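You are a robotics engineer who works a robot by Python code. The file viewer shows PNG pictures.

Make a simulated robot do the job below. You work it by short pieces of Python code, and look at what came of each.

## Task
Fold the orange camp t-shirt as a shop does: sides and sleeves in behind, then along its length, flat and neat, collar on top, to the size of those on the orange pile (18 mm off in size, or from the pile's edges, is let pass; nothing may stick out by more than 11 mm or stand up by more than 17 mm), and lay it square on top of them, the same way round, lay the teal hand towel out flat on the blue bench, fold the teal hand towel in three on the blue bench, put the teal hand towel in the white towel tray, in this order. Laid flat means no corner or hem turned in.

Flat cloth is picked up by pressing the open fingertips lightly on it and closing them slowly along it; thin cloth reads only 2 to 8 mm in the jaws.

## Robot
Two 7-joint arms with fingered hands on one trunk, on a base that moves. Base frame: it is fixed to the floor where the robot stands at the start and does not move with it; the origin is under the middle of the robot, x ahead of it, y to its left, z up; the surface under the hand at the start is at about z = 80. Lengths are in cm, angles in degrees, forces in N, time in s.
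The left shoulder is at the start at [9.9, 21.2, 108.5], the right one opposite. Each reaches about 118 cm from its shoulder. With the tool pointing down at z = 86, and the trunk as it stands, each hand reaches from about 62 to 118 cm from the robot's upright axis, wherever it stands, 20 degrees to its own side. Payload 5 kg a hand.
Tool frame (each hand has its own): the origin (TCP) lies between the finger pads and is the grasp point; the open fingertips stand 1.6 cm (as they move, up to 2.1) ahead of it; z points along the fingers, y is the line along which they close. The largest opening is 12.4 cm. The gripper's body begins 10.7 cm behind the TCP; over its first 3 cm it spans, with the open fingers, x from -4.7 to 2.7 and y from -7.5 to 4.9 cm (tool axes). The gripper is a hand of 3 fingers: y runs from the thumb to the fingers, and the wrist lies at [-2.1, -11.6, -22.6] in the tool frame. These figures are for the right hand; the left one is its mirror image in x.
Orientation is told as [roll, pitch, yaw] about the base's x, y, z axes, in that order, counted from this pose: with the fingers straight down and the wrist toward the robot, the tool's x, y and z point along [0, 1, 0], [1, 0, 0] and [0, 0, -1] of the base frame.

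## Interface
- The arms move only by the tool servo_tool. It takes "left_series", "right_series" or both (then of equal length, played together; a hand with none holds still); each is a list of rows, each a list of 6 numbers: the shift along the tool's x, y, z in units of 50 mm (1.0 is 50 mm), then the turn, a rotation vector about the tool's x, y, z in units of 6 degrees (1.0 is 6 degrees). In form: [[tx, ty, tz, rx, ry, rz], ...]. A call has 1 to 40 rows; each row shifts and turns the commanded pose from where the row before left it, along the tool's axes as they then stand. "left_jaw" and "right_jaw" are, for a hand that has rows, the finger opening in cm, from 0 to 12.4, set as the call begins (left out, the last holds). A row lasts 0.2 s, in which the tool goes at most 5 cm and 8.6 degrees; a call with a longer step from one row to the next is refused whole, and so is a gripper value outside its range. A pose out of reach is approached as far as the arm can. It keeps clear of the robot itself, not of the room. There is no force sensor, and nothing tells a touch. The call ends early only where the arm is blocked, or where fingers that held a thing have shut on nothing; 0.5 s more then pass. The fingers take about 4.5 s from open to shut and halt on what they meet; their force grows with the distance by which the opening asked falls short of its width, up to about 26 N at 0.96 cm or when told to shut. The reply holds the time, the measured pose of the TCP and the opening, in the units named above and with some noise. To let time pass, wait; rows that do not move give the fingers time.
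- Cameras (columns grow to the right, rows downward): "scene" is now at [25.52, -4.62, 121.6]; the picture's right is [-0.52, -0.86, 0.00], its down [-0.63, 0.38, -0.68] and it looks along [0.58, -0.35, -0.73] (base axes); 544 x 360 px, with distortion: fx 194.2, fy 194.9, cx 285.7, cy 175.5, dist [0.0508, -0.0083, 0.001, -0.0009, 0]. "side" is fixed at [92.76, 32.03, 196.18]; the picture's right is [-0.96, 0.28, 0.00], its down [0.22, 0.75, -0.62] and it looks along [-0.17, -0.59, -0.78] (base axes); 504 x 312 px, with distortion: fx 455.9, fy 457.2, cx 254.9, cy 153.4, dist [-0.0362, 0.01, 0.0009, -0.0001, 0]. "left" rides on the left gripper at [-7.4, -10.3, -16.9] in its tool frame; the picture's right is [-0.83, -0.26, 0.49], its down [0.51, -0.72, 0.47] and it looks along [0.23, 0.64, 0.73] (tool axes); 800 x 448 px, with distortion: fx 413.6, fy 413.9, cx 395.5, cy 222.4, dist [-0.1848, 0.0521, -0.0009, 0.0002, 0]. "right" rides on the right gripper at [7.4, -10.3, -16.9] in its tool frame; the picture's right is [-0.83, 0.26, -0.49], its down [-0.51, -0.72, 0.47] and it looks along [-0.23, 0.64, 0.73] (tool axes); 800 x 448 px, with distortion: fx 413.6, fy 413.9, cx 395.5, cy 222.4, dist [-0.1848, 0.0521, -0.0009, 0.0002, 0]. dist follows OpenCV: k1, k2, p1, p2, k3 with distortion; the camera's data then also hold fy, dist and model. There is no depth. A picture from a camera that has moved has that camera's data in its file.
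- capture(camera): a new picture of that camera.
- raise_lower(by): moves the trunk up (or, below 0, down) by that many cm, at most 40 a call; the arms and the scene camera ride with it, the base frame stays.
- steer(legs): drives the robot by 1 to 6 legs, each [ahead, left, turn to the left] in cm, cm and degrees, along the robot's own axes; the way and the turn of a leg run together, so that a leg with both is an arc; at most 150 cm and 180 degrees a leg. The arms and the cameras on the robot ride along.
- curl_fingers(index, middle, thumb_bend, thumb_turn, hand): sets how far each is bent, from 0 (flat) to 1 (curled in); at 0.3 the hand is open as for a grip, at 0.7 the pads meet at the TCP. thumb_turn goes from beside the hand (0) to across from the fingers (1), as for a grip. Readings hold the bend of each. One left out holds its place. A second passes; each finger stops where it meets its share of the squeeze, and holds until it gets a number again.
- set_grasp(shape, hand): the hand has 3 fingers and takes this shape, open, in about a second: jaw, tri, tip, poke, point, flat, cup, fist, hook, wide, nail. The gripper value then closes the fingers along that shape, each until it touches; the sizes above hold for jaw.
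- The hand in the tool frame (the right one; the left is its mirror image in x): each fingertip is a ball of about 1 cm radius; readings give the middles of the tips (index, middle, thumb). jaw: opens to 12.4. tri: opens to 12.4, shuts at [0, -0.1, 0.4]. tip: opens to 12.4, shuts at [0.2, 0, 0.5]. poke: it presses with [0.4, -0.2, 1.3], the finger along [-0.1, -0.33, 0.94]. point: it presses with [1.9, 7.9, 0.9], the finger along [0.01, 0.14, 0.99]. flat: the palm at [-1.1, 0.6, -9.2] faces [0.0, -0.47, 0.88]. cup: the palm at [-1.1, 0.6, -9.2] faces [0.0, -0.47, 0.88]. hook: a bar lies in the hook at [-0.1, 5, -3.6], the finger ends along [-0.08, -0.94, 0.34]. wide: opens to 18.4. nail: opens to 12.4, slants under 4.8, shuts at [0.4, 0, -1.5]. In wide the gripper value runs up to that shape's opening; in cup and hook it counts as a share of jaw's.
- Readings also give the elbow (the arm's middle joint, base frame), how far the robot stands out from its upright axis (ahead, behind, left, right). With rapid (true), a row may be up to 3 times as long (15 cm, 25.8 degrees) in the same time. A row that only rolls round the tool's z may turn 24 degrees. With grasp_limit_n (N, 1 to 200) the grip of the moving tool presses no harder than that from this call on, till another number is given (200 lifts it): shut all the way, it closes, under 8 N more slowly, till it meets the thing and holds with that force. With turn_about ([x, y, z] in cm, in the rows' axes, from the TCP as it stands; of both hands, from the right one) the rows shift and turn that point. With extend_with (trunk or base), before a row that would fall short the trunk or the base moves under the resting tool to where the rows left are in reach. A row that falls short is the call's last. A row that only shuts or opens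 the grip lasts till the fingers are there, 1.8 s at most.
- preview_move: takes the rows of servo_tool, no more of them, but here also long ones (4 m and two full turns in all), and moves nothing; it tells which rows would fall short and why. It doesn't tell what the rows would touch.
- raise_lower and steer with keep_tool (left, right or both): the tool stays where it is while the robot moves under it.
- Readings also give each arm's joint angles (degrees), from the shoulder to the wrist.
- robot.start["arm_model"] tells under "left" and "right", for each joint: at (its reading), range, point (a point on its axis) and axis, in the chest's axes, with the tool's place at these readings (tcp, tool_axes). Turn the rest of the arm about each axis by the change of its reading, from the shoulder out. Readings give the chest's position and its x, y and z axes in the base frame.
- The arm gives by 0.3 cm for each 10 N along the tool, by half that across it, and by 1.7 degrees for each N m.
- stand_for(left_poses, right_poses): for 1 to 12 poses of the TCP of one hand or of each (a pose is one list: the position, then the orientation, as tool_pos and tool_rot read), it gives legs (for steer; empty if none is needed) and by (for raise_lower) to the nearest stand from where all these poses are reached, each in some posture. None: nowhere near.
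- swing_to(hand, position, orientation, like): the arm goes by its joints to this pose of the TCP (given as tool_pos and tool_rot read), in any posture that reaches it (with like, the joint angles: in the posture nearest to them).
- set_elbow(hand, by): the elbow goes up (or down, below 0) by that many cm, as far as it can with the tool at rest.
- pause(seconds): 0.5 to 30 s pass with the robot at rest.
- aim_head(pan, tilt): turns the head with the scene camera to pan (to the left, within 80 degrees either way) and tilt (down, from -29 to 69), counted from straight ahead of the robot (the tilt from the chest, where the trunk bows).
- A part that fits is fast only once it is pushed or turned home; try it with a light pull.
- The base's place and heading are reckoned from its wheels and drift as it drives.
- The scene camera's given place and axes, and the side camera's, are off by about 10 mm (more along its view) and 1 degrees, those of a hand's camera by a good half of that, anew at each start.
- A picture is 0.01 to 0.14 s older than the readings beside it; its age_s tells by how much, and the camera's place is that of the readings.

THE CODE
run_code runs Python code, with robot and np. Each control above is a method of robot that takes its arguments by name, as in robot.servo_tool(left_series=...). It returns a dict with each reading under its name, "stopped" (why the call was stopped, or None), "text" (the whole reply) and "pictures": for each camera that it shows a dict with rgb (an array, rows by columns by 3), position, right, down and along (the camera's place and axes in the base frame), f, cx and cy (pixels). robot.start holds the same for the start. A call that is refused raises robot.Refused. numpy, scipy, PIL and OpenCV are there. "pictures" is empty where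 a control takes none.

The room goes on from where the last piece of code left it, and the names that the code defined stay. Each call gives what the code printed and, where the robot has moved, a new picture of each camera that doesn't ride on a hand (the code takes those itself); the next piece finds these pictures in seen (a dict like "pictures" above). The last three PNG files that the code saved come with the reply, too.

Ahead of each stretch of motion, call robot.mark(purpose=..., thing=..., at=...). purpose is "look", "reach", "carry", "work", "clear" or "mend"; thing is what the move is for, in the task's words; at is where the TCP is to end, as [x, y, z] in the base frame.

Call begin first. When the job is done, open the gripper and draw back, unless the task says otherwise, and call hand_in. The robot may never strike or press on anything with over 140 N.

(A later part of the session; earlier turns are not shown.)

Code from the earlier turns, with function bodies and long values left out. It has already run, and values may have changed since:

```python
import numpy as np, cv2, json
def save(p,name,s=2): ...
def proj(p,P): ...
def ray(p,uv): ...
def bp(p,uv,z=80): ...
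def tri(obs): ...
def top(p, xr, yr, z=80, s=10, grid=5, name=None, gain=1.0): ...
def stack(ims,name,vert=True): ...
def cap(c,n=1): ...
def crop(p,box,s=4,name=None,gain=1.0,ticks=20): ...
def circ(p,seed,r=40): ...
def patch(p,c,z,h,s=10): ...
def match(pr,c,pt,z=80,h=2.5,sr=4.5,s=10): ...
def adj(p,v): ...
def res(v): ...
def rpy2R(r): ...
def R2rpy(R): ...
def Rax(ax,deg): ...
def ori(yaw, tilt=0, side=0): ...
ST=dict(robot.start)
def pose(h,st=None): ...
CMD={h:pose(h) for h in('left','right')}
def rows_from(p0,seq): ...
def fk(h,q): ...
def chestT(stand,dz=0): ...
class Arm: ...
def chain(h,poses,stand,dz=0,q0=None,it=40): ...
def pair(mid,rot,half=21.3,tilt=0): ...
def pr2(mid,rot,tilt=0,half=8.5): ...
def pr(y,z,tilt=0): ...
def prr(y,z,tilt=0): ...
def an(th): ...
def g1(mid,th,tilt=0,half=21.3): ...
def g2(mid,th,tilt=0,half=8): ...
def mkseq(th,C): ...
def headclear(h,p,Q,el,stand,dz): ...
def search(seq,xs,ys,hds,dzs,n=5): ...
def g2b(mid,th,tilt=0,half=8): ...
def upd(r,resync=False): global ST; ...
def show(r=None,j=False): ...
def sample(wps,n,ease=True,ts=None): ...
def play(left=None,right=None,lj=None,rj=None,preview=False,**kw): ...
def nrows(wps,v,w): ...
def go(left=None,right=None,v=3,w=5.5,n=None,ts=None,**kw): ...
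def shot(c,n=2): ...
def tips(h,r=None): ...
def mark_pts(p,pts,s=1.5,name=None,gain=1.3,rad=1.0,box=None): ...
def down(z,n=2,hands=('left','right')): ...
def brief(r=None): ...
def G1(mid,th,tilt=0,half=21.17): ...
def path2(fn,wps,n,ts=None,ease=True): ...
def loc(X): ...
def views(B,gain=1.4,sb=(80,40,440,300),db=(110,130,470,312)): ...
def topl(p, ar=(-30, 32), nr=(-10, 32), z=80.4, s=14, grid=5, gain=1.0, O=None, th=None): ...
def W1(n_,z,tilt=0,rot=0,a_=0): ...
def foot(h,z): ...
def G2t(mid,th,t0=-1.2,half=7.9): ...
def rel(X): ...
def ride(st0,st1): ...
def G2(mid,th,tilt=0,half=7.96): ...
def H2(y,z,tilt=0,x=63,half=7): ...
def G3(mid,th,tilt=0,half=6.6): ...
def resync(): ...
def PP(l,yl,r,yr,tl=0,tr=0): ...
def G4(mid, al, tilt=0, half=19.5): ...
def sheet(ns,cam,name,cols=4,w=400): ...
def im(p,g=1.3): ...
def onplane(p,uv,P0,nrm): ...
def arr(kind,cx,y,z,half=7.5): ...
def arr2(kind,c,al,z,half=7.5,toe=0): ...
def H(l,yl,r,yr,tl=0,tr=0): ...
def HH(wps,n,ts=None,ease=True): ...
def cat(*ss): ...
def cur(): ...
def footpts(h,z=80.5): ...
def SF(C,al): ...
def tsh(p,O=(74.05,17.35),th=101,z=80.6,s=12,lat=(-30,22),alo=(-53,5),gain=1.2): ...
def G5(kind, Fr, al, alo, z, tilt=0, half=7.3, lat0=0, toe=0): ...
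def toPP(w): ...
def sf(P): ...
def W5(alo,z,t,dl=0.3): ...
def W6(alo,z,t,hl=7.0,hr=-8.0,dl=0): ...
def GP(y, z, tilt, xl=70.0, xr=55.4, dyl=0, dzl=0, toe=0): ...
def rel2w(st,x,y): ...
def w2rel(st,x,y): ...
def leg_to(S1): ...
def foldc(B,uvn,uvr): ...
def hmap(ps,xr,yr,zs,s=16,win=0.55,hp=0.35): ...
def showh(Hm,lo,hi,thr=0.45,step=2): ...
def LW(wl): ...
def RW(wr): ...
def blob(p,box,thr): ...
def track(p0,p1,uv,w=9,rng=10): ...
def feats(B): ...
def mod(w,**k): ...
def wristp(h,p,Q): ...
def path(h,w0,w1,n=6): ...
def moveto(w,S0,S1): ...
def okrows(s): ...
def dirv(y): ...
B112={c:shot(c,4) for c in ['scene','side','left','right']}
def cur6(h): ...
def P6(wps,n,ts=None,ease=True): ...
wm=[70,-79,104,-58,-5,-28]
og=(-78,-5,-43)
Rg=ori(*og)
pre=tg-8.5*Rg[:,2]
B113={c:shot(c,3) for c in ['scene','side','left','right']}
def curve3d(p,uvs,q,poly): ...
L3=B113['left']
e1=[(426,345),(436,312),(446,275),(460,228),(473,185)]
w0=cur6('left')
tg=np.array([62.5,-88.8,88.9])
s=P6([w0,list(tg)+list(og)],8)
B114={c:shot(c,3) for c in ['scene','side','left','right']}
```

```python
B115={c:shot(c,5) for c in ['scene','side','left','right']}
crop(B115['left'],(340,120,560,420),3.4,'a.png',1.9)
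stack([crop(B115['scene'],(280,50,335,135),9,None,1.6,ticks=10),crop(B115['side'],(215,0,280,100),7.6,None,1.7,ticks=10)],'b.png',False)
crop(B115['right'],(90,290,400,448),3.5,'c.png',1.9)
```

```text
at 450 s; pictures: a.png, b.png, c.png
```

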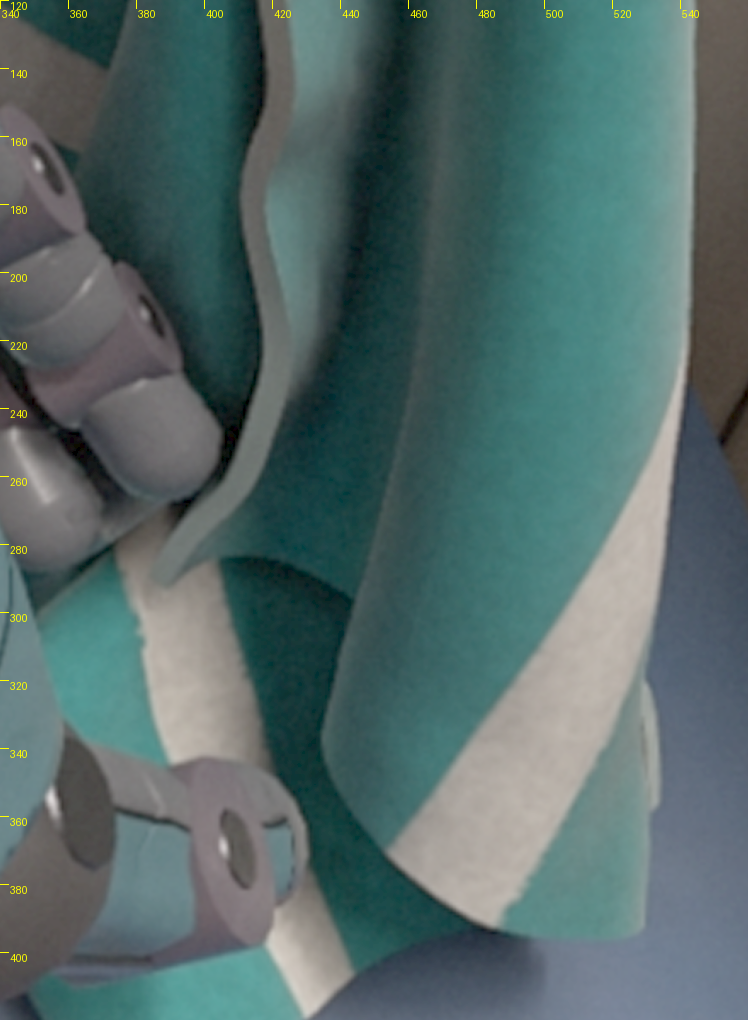

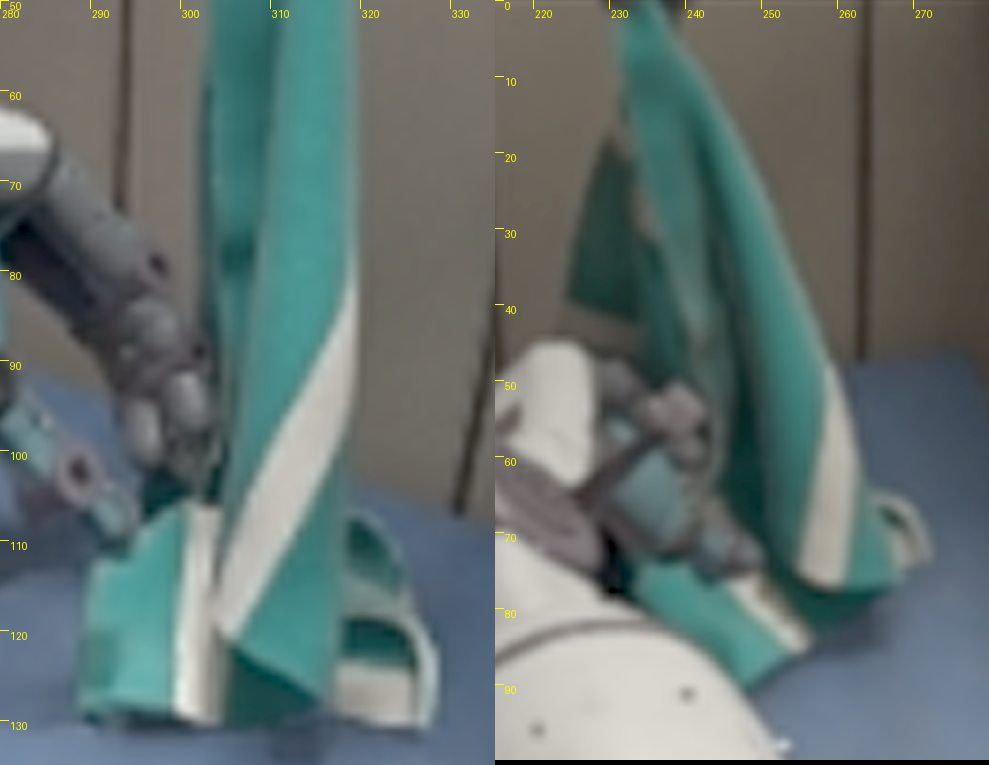

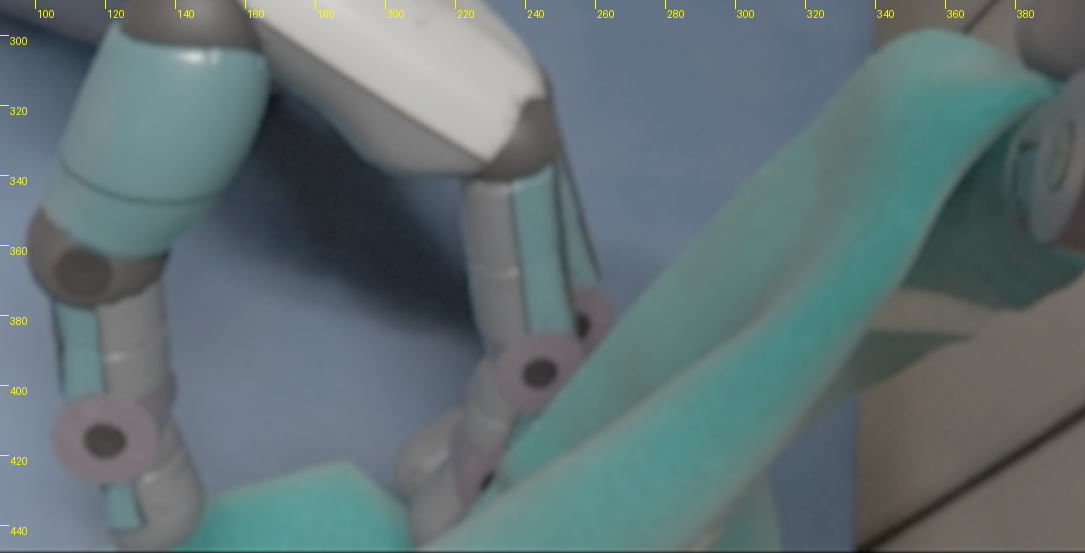

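```python
w0=cur6('left')
s=P6([w0,[63.6,-90.2,88.9]+list(og),[63.0,-91.0,88.6]+list(og)],6)
r=play(left=s); show(j=True); print(tips('left').round(1))
B116={c:shot(c,4) for c in ['scene','side','left','right']}
crop(B116['left'],(300,120,600,430),3.2,'a.png',1.9)
stack([crop(B116['scene'],(280,50,335,135),9,None,1.6,ticks=10),crop(B116['side'],(215,0,280,100),7.6,None,1.7,ticks=10)],'b.png',False)
crop(B116['right'],(90,290,400,448),3.5,'c.png',1.9)
```

```text
t 451.3 stopped None
left [63.05, -91.13, 88.65] [-42.9, -5.2, -78.1] w 4.58 err [ 0.05 -0.13  0.05] 0.2 [0.55, 0.56, 0.55, 1.0] ([118.3, -5.0, -82.3, 51.7, 121.8, -48.6, -0.9], [66.27, -32.0, 102.18])
right [63.0, -95.48, 112.84] [-0.1, -15.1, -15.0] w 0.0 err [ 0.   -0.18 -0.16] 0.1 [0.69, 0.71, 0.69, 1.0] ([-24.2, 106.9, 82.4, 98.2, 86.2, -59.3, 18.6], [4.41, -91.01, 116.4])
[[ 62.8 -94.5  89.1]
 [ 64.6 -94.2  87.5]
 [ 62.2 -87.8  88. ]]
at 452 s; pictures: scene, side, a.png, b.png, c.png
```

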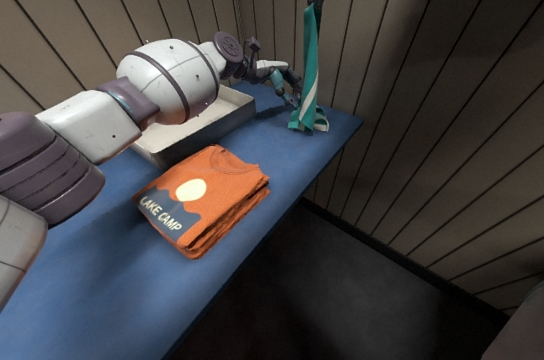

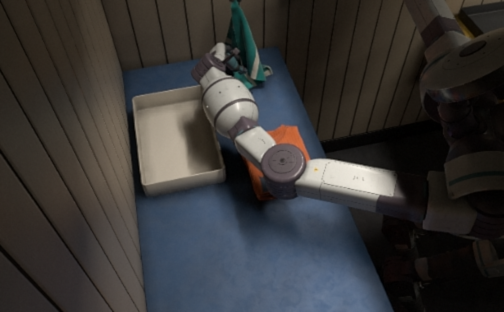

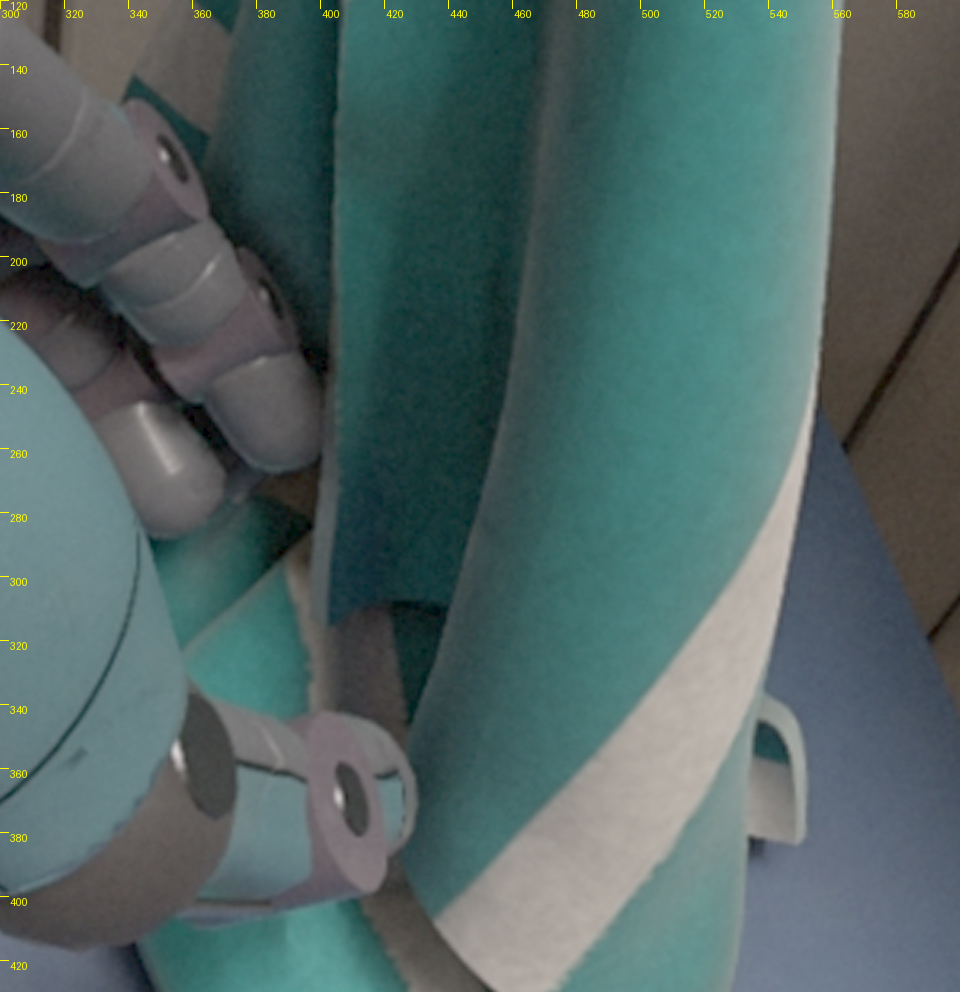

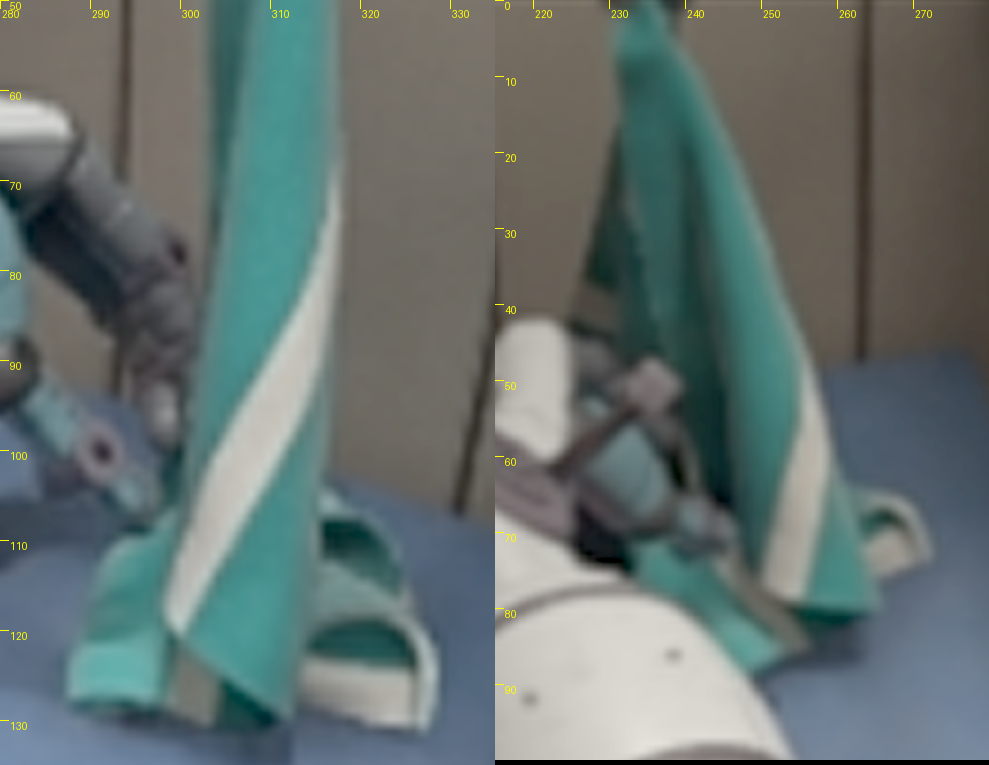

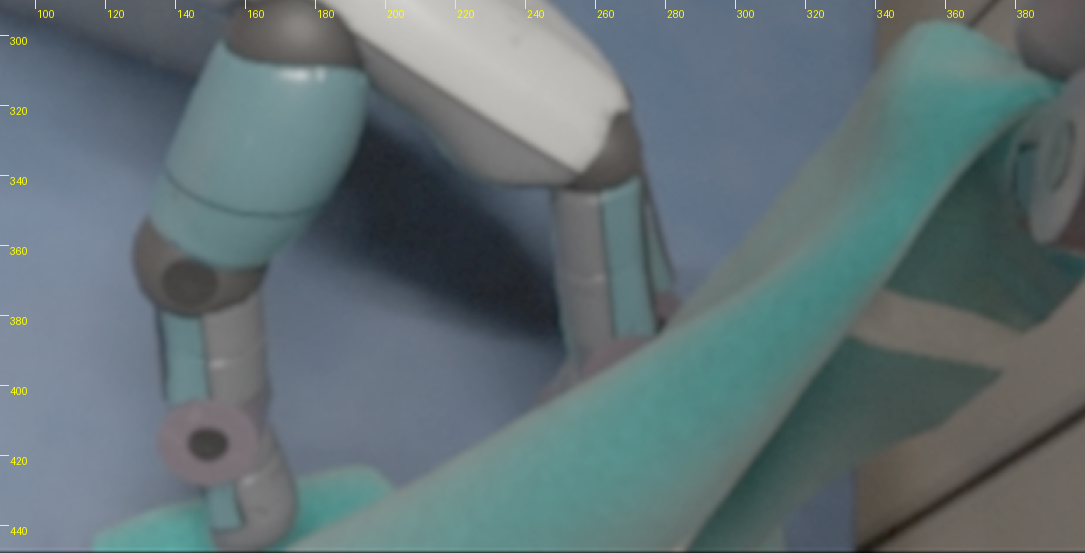

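```python
L6=B116['left']
curve3d(L6,[(398,312),(400,270),(402,230),(404,170)],B116['side'],[(232,20),(234,33),(237,48),(239.5,58),(241,65),(242,70)])
curve3d(L6,[(402,230),(404,170),(406,100),(408,30)],B116['right'],[(335,310),(322,333),(300,360),(280,383),(262,404)])
print('front fold'); curve3d(L6,[(425,375),(440,300),(460,230)],B116['scene'],[(298.3,118),(300,105),(302,90),(305,70)])
print('stripe end',tri([(L6,(436,408)),(B116['scene'],(300,120.5)),(B116['side'],(250.5,78.5))]))
for z in (85,86,87): print(bp(L6,(398,314),z).round(1))
```

```text
(398, 312) [ 64.4 -84.3  97. ] 0.9
(400, 270) [ 64.4 -85.1  97.6] 1.0
(402, 230) [ 64.4 -85.8  98.3] 1.1
(404, 170) [ 64.5 -86.7  99.5] 1.1
(402, 230) [ 62.6 -92.8  92.2] 32.2
(404, 170) [ 63.  -93.2  95.2] 8.4
(406, 100) [ 63.5 -93.4  98.4] 0.3
(408, 30) [ 63.9 -93.6 101. ] 0.1
front fold
(425, 375) [ 60.7 -88.5  86.4] 0.0
(440, 300) [ 61.  -89.6  91.1] 0.1
(460, 230) [ 61.  -90.2  94.7] 0.1
stripe end (array([ 59.78938184, -87.92486961,  83.45387105]), [0.31, 0.18, 0.23])
[[ 61.4 -93.3  85. ]]
[[ 61.7 -92.6  86. ]]
[[ 61.9 -91.8  87. ]]
at 452 s; pictures: none, as the robot has not moved
```

```python
w0=cur6('left')
w1=[63.2,-92.2,88.6]+list(og); w2=[60.2,-92.7,88.3]+list(og)
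s=P6([w0,w1],5,ease=False)+P6([w1,w2],5)
r=play(left=s,preview=True)
if r['text'].startswith('every row'):
    r=play(left=s,lj=2.2); show(j=True); print(tips('left').round(1))
    B117={c:shot(c,4) for c in ['scene','side','left','right']}
    crop(B117['left'],(300,120,600,430),3.2,'a.png',2.0)
    stack([crop(B117['scene'],(280,50,335,135),9,None,1.6,ticks=10),crop(B117['side'],(215,0,280,100),7.6,None,1.7,ticks=10)],'b.png',False)
    crop(B117['right'],(90,290,400,448),3.5,'c.png',1.9)
```

```text
every row is in reach
left fingertips at the last pose, as now bent (base frame): [[60.0, -96.1, 88.8], [61.7, -95.9, 87.2], [59.3, -89.6, 87.9]]
t 453.9 stopped None
left [60.27, -92.84, 88.4] [-42.9, -5.2, -78.1] w 2.06 err [ 0.07 -0.14  0.1 ] 0.2 [0.63, 0.63, 0.64, 1.0] ([118.6, -6.8, -83.8, 52.3, 121.4, -46.3, 1.1], [65.39, -33.29, 102.4])
right [62.99, -95.47, 112.84] [-0.1, -15.1, -15.0] w 0.0 err [-0.01 -0.17 -0.16] 0.1 [0.69, 0.71, 0.69, 1.0] ([-24.2, 106.9, 82.4, 98.2, 86.2, -59.3, 18.6], [4.39, -90.9, 116.4])
[[ 59.8 -95.   88.8]
 [ 61.5 -94.9  87.2]
 [ 59.6 -90.7  87.9]]
at 454 s; pictures: scene, side, a.png, b.png, c.png
```

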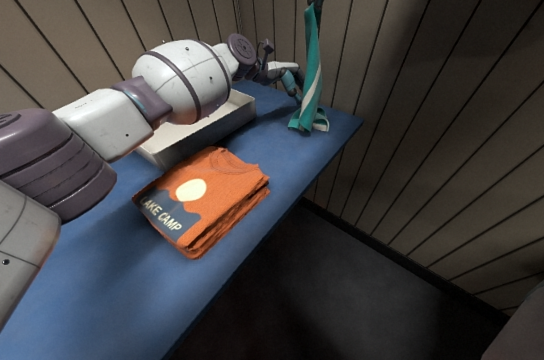

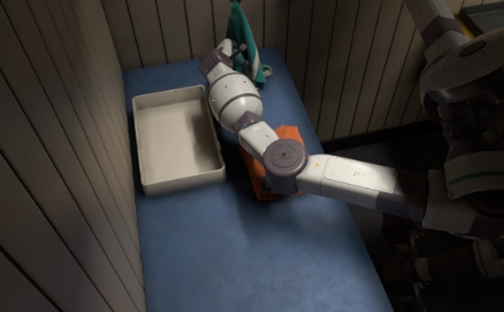

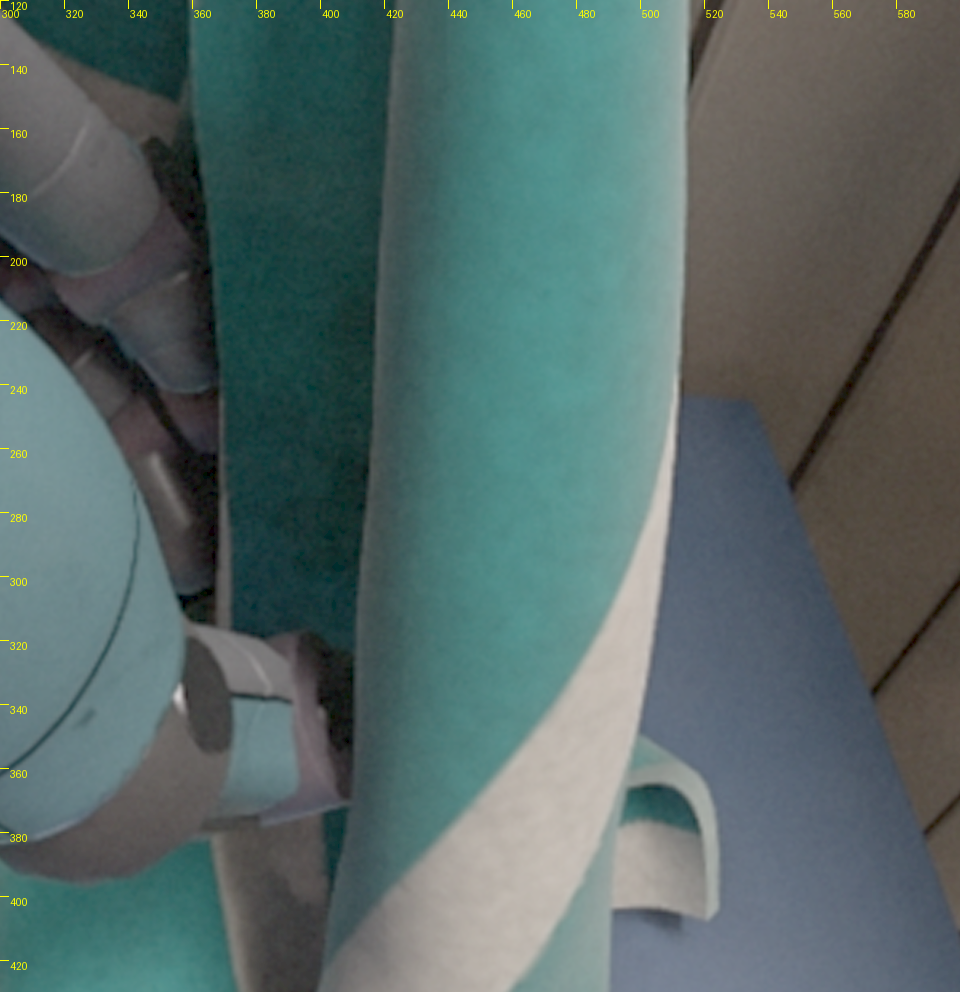

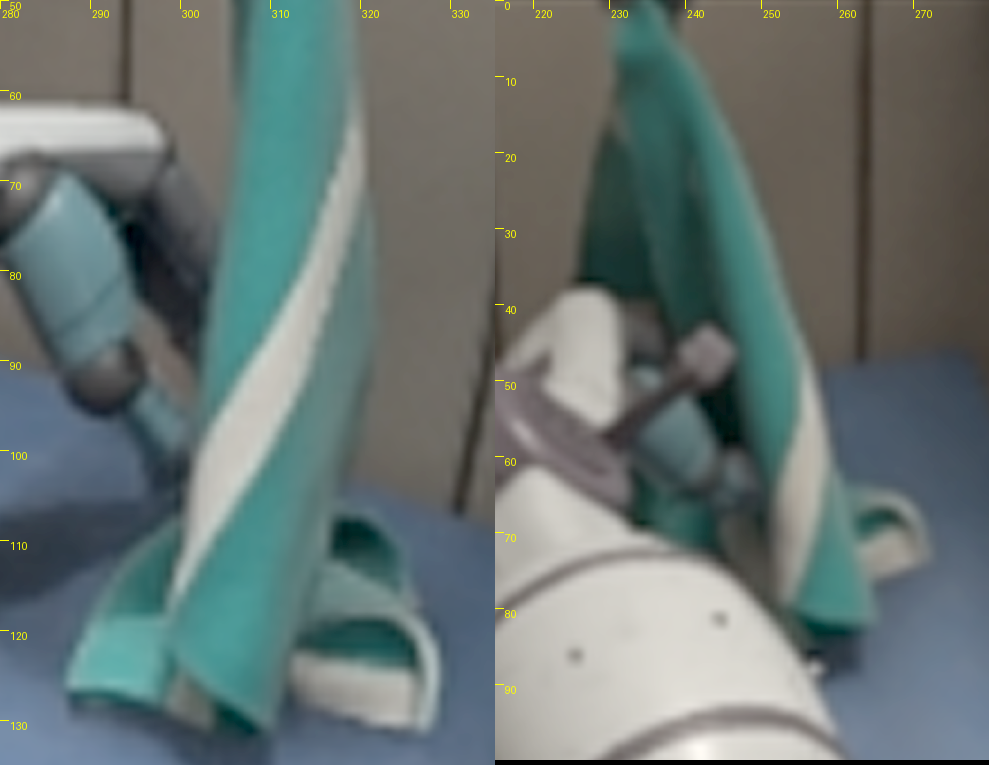

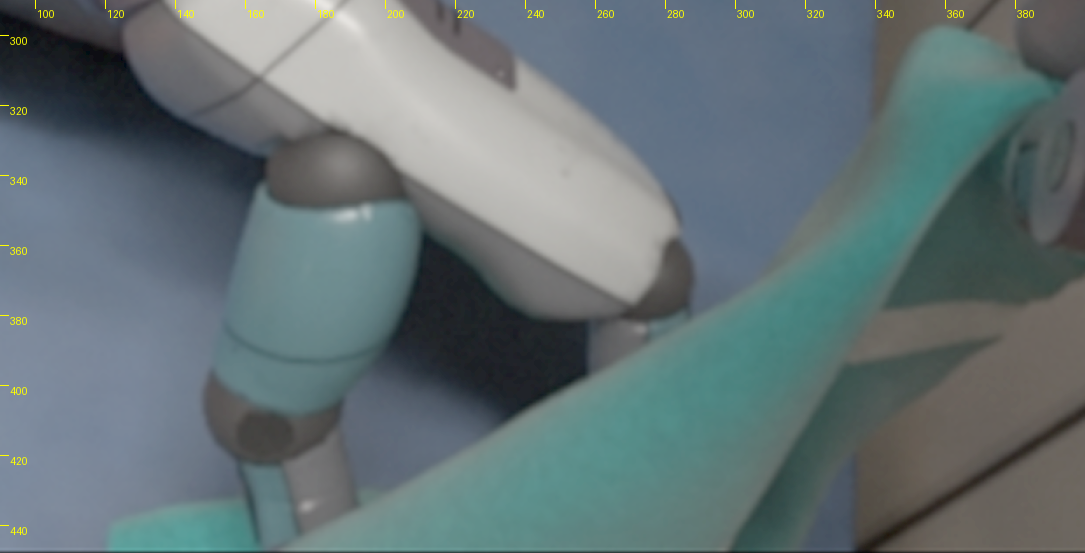

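```python
w0=cur6('left')
w1=[59.7,-92.9,88.3]+list(og)
s=P6([w0,w1],3,ease=False)+P6([w1,w1],5,ts=[0,1])
r=play(left=s,lj=0); show()
w2=[62.5,-86.0,93.0,-68,-5,-38]
robot.mark(purpose='carry',thing='teal hand towel',at=[62.0,-72.0,113.0])
r=play(left=P6([w1,w2],7)); show()
B118={c:shot(c,3) for c in ['scene','side','left','right']}
stack([im(B118['left'],1.6),im(B118['right'],1.7)],'a.png',True)
crop(B118['scene'],(230,0,350,150),6.5,'b.png',1.4)
```

```text
t 455.8 stopped None
left [59.8, -93.06, 88.39] [-42.9, -5.2, -78.1] w 0.0 err [ 0.1  -0.16  0.09] 0.2 [0.67, 0.71, 0.7, 1.0] 
right [62.99, -95.47, 112.84] [-0.1, -15.1, -15.0] w 0.0 err [-0.01 -0.17 -0.16] 0.1 [0.69, 0.71, 0.69, 1.0] 
t 458.0 stopped None
left [62.6, -86.12, 93.06] [-38.3, -5.0, -68.1] w 0.0 err [ 0.1  -0.12  0.06] 0.3 [0.68, 0.71, 0.7, 1.0] 
right [62.99, -95.47, 112.84] [0.0, -15.1, -15.0] w 0.0 err [-0.01 -0.17 -0.16] 0.1 [0.69, 0.71, 0.69, 1.0]
at 459 s; pictures: scene, side, a.png, b.png
```

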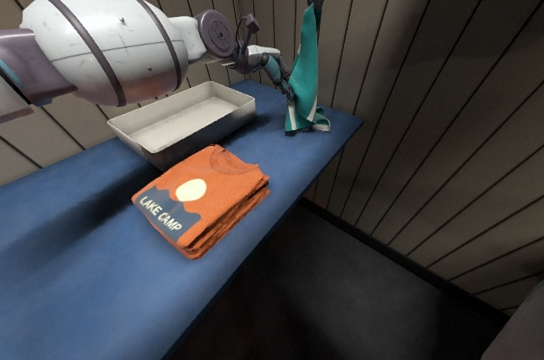

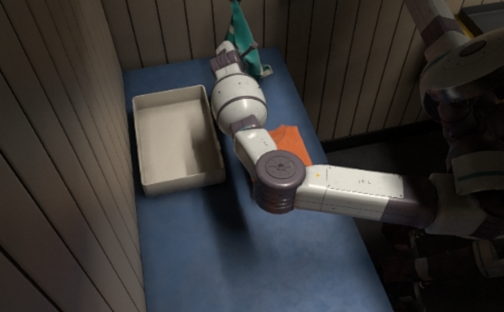

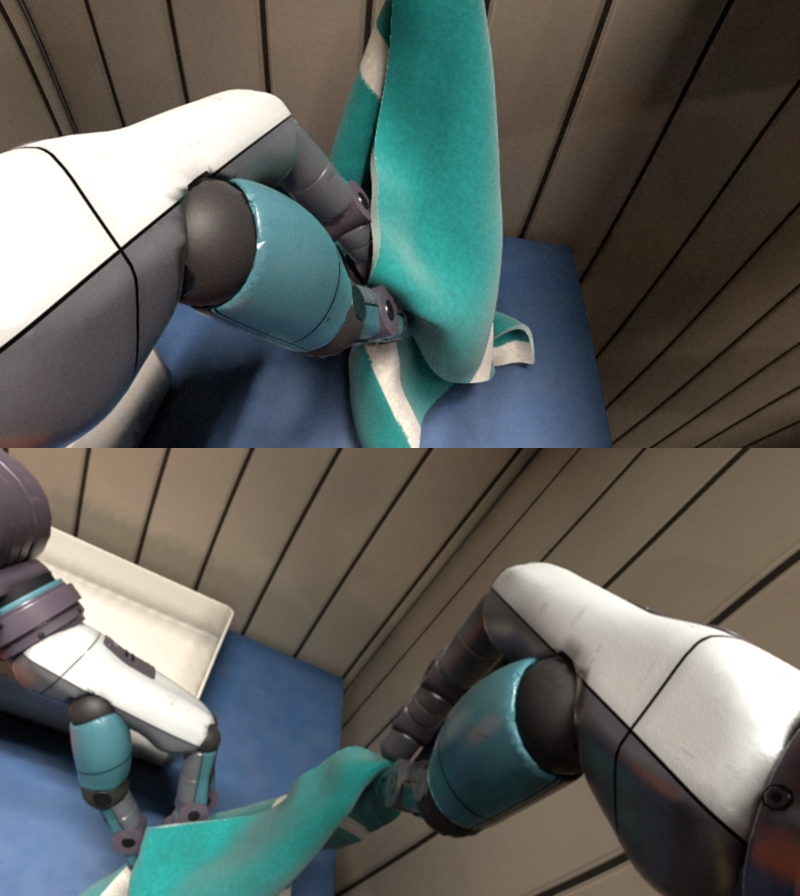

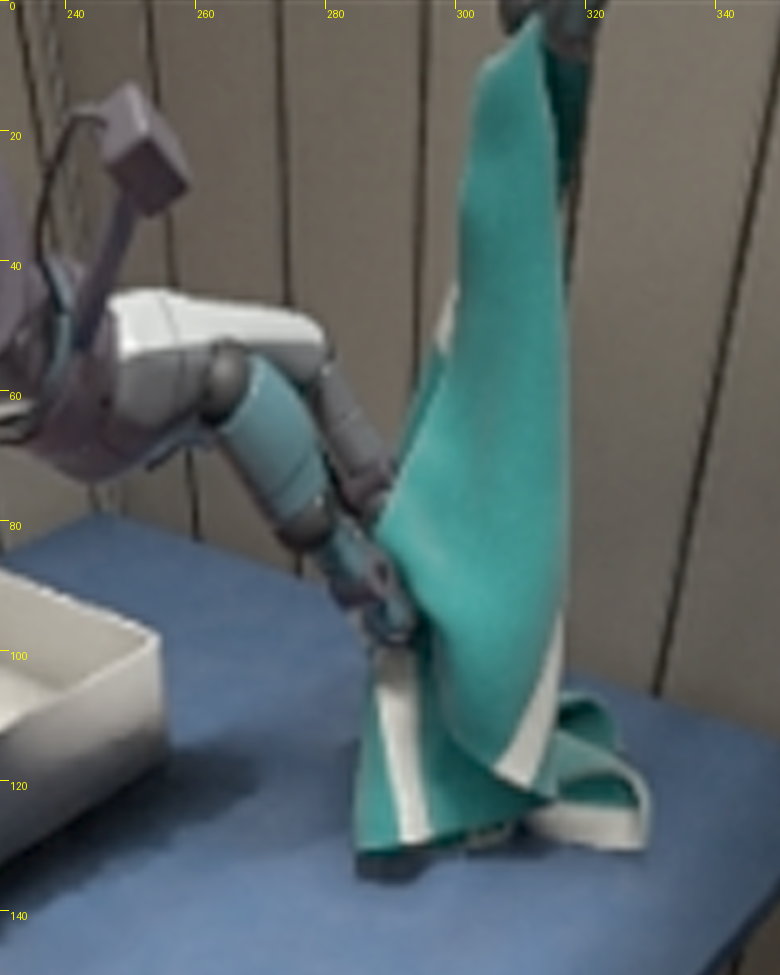

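```python
w0=cur6('left')
W=[w0,[63.5,-77.5,101.5,-45,-9,-20],[62.0,-72.6,113.0,-15,-15,0]]
s=P6(W,15); print(okrows({'left':s}),[round(float(np.linalg.norm(q[0]-CMD['right'][0])),1) for q in s])
r=play(left=s,preview=True)
if r['text'].startswith('every row'):
    r=play(left=s); show(j=True)
    B119={c:shot(c,3) for c in ['scene','side','left','right']}
    stack([im(B119['left'],1.6),im(B119['right'],1.7)],'a.png',True)
    crop(B119['scene'],(210,0,360,160),6,'b.png',1.4)
```

```text
0.717304615569137 [21.9, 21.7, 21.5, 21.3, 21.3, 21.2, 21.2, 21.2, 21.3, 21.6, 21.8, 22.1, 22.3, 22.6, 22.7]
every row is in reach
left fingertips at the last pose, as now bent (base frame): [[62.9, -73.8, 112.8], [63.1, -71.3, 112.7], [61.7, -72.2, 112.6]]
t 462.0 stopped None
left [62.06, -72.72, 113.08] [0.1, -14.9, -15.0] w 0.0 err [ 0.06 -0.12  0.08] 0.1 [0.68, 0.71, 0.7, 1.0] ([156.7, 0.8, -91.6, 94.0, 69.3, -97.2, 99.5], [63.2, -25.29, 132.41])
right [62.96, -95.49, 112.85] [0.0, -15.1, -15.0] w 0.0 err [-0.04 -0.19 -0.15] 0.1 [0.69, 0.71, 0.69, 1.0] ([-24.2, 106.9, 82.6, 98.2, 86.2, -59.4, 18.6], [4.38, -91.0, 116.41])
at 464 s; pictures: scene, side, a.png, b.png
```

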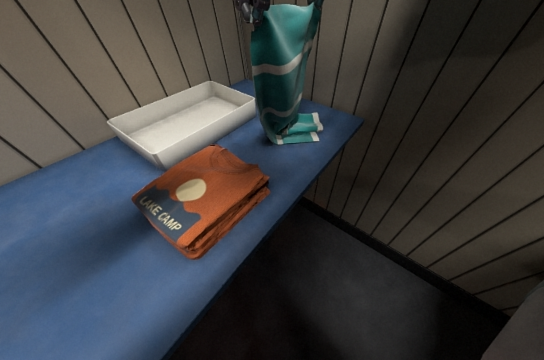

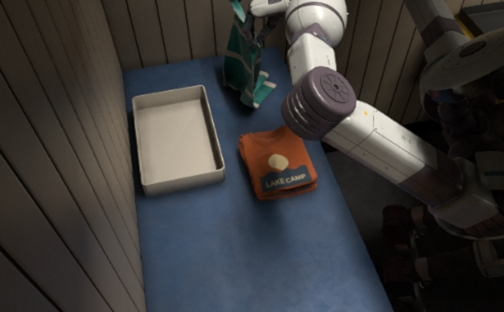

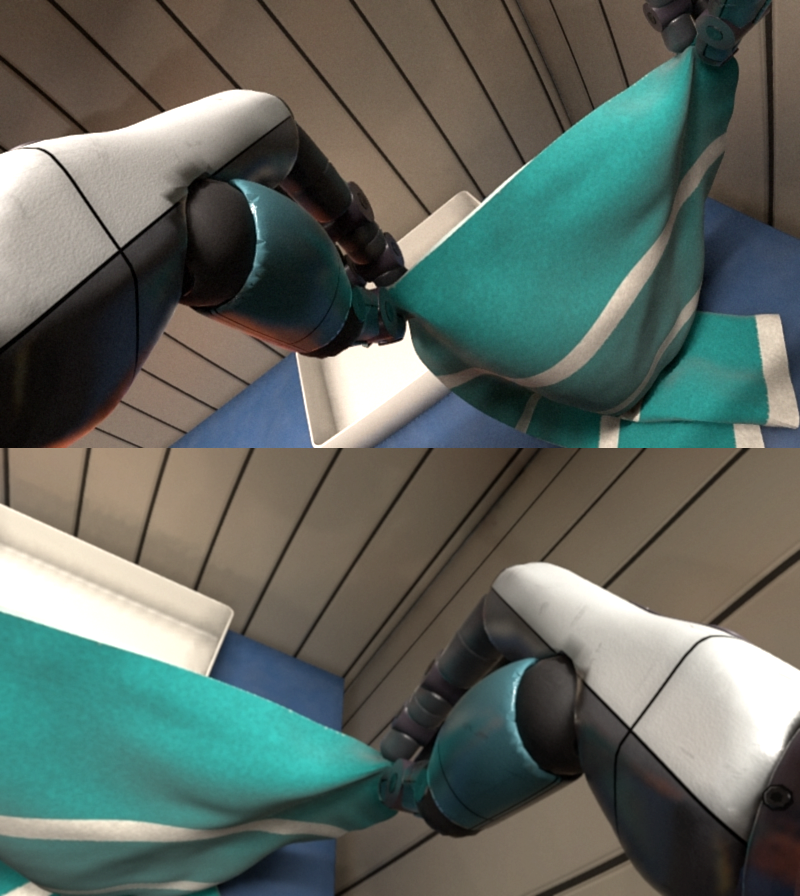

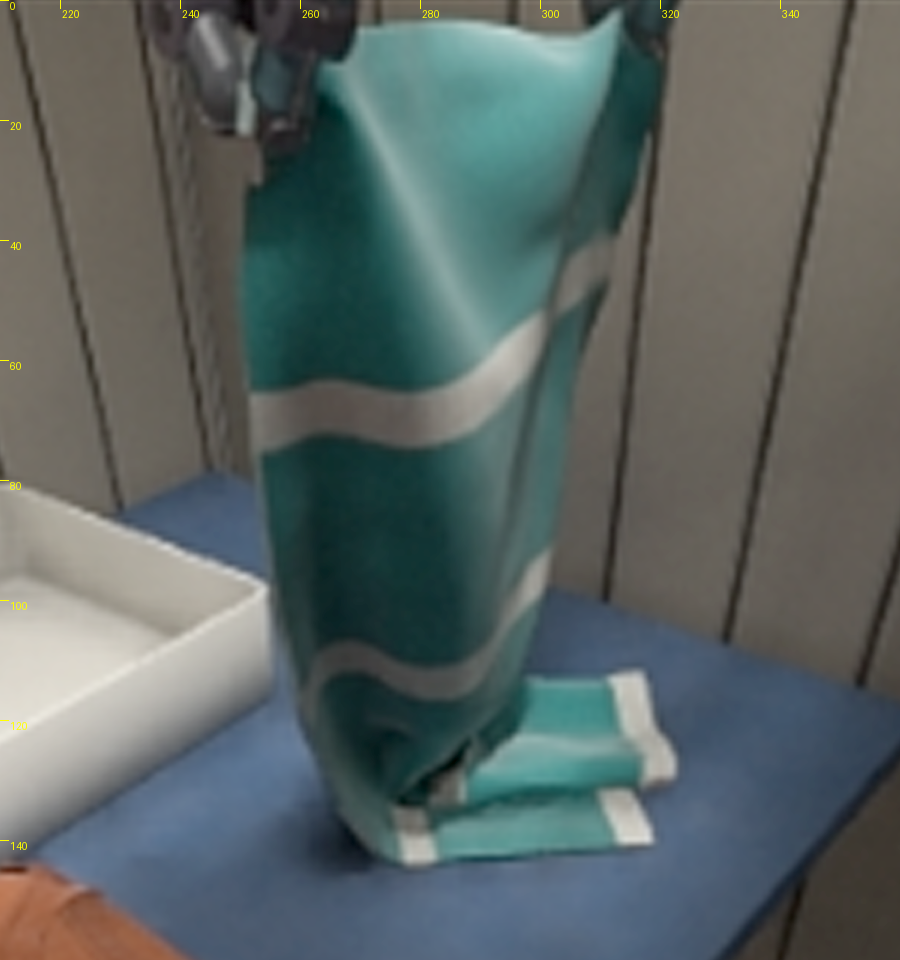

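```python
robot.mark(purpose='carry',thing='teal hand towel',at=[63.0,-95.3,138.0])
r=robot.raise_lower(by=25); upd(r); resync(); show(j=True); print(r['chest position'],r['trunk travel left (down, up)'])
B120={c:shot(c,3) for c in ['scene','side','left','right']}
stack([im(B120['left'],1.6),im(B120['right'],1.7)],'a.png',True)
crop(B120['scene'],(200,0,360,220),4.5,'b.png',1.4)
```

```text
t 467.4 stopped None
left [62.41, -72.83, 137.74] [0.1, -14.9, -15.1] w 0.0 err [ 0.08 -0.05  0.08] 0.0 [0.68, 0.71, 0.7, 1.0] ([111.4, -3.6, -67.6, 86.5, 37.8, -112.4, 78.4], [61.42, -28.19, 139.59])
right [63.17, -95.61, 137.57] [-0.1, -14.7, -15.0] w 0.0 err [ 0.16 -0.02 -0.1 ] 0.0 [0.69, 0.71, 0.69, 1.0] ([-19.6, 120.4, 41.3, 88.7, 103.9, -41.1, 13.1], [2.71, -84.99, 153.51])
[10.73, -21.38, 134.28] [-52.2, 4.2]
at 472 s; pictures: scene, side, a.png, b.png
```

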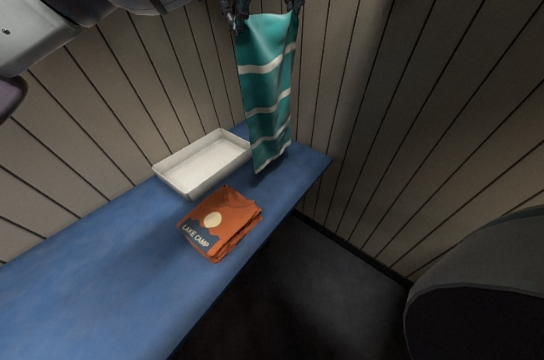

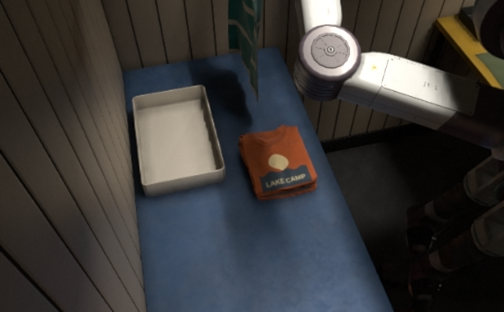

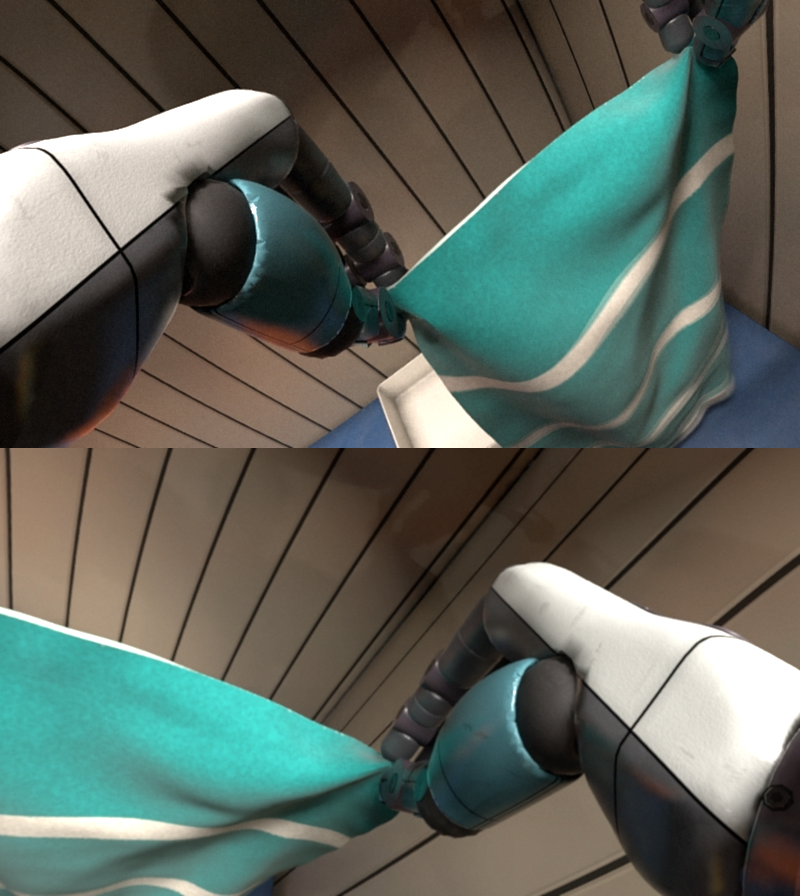

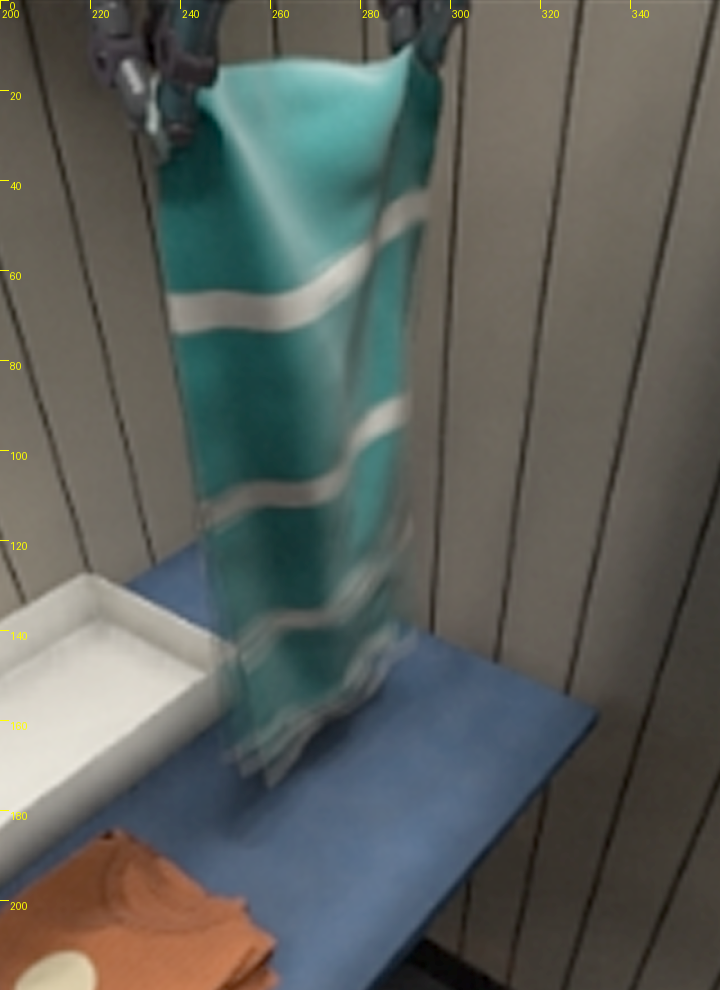

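```python
print(ST['chest axes'],ST['chest position'],ST['robot x, y, heading'],ST['stands out'],ST['head pan, tilt'])
P1={c:shot(c,1) for c in ['scene','side']}
stack([crop(P1['scene'],(220,100,320,190),5.5,None,1.4,ticks=10),crop(P1['side'],(200,20,300,110),5.5,None,1.6,ticks=10)],'a.png',False)
top(P1['side'],(30,112),(-65,25),80.1,10,name='b.png',gain=1.3)
```

```text
[[0.8735, -0.4008, -0.2765], [0.4171, 0.9089, 0.0002], [0.2512, -0.1155, 0.961]] [10.73, -21.38, 134.28] [9.48, -20.75, -24.8] [85.0, 26.0, 28.0, 70.0] [-31.0, 47.2]
at 472 s; pictures: a.png, b.png
```

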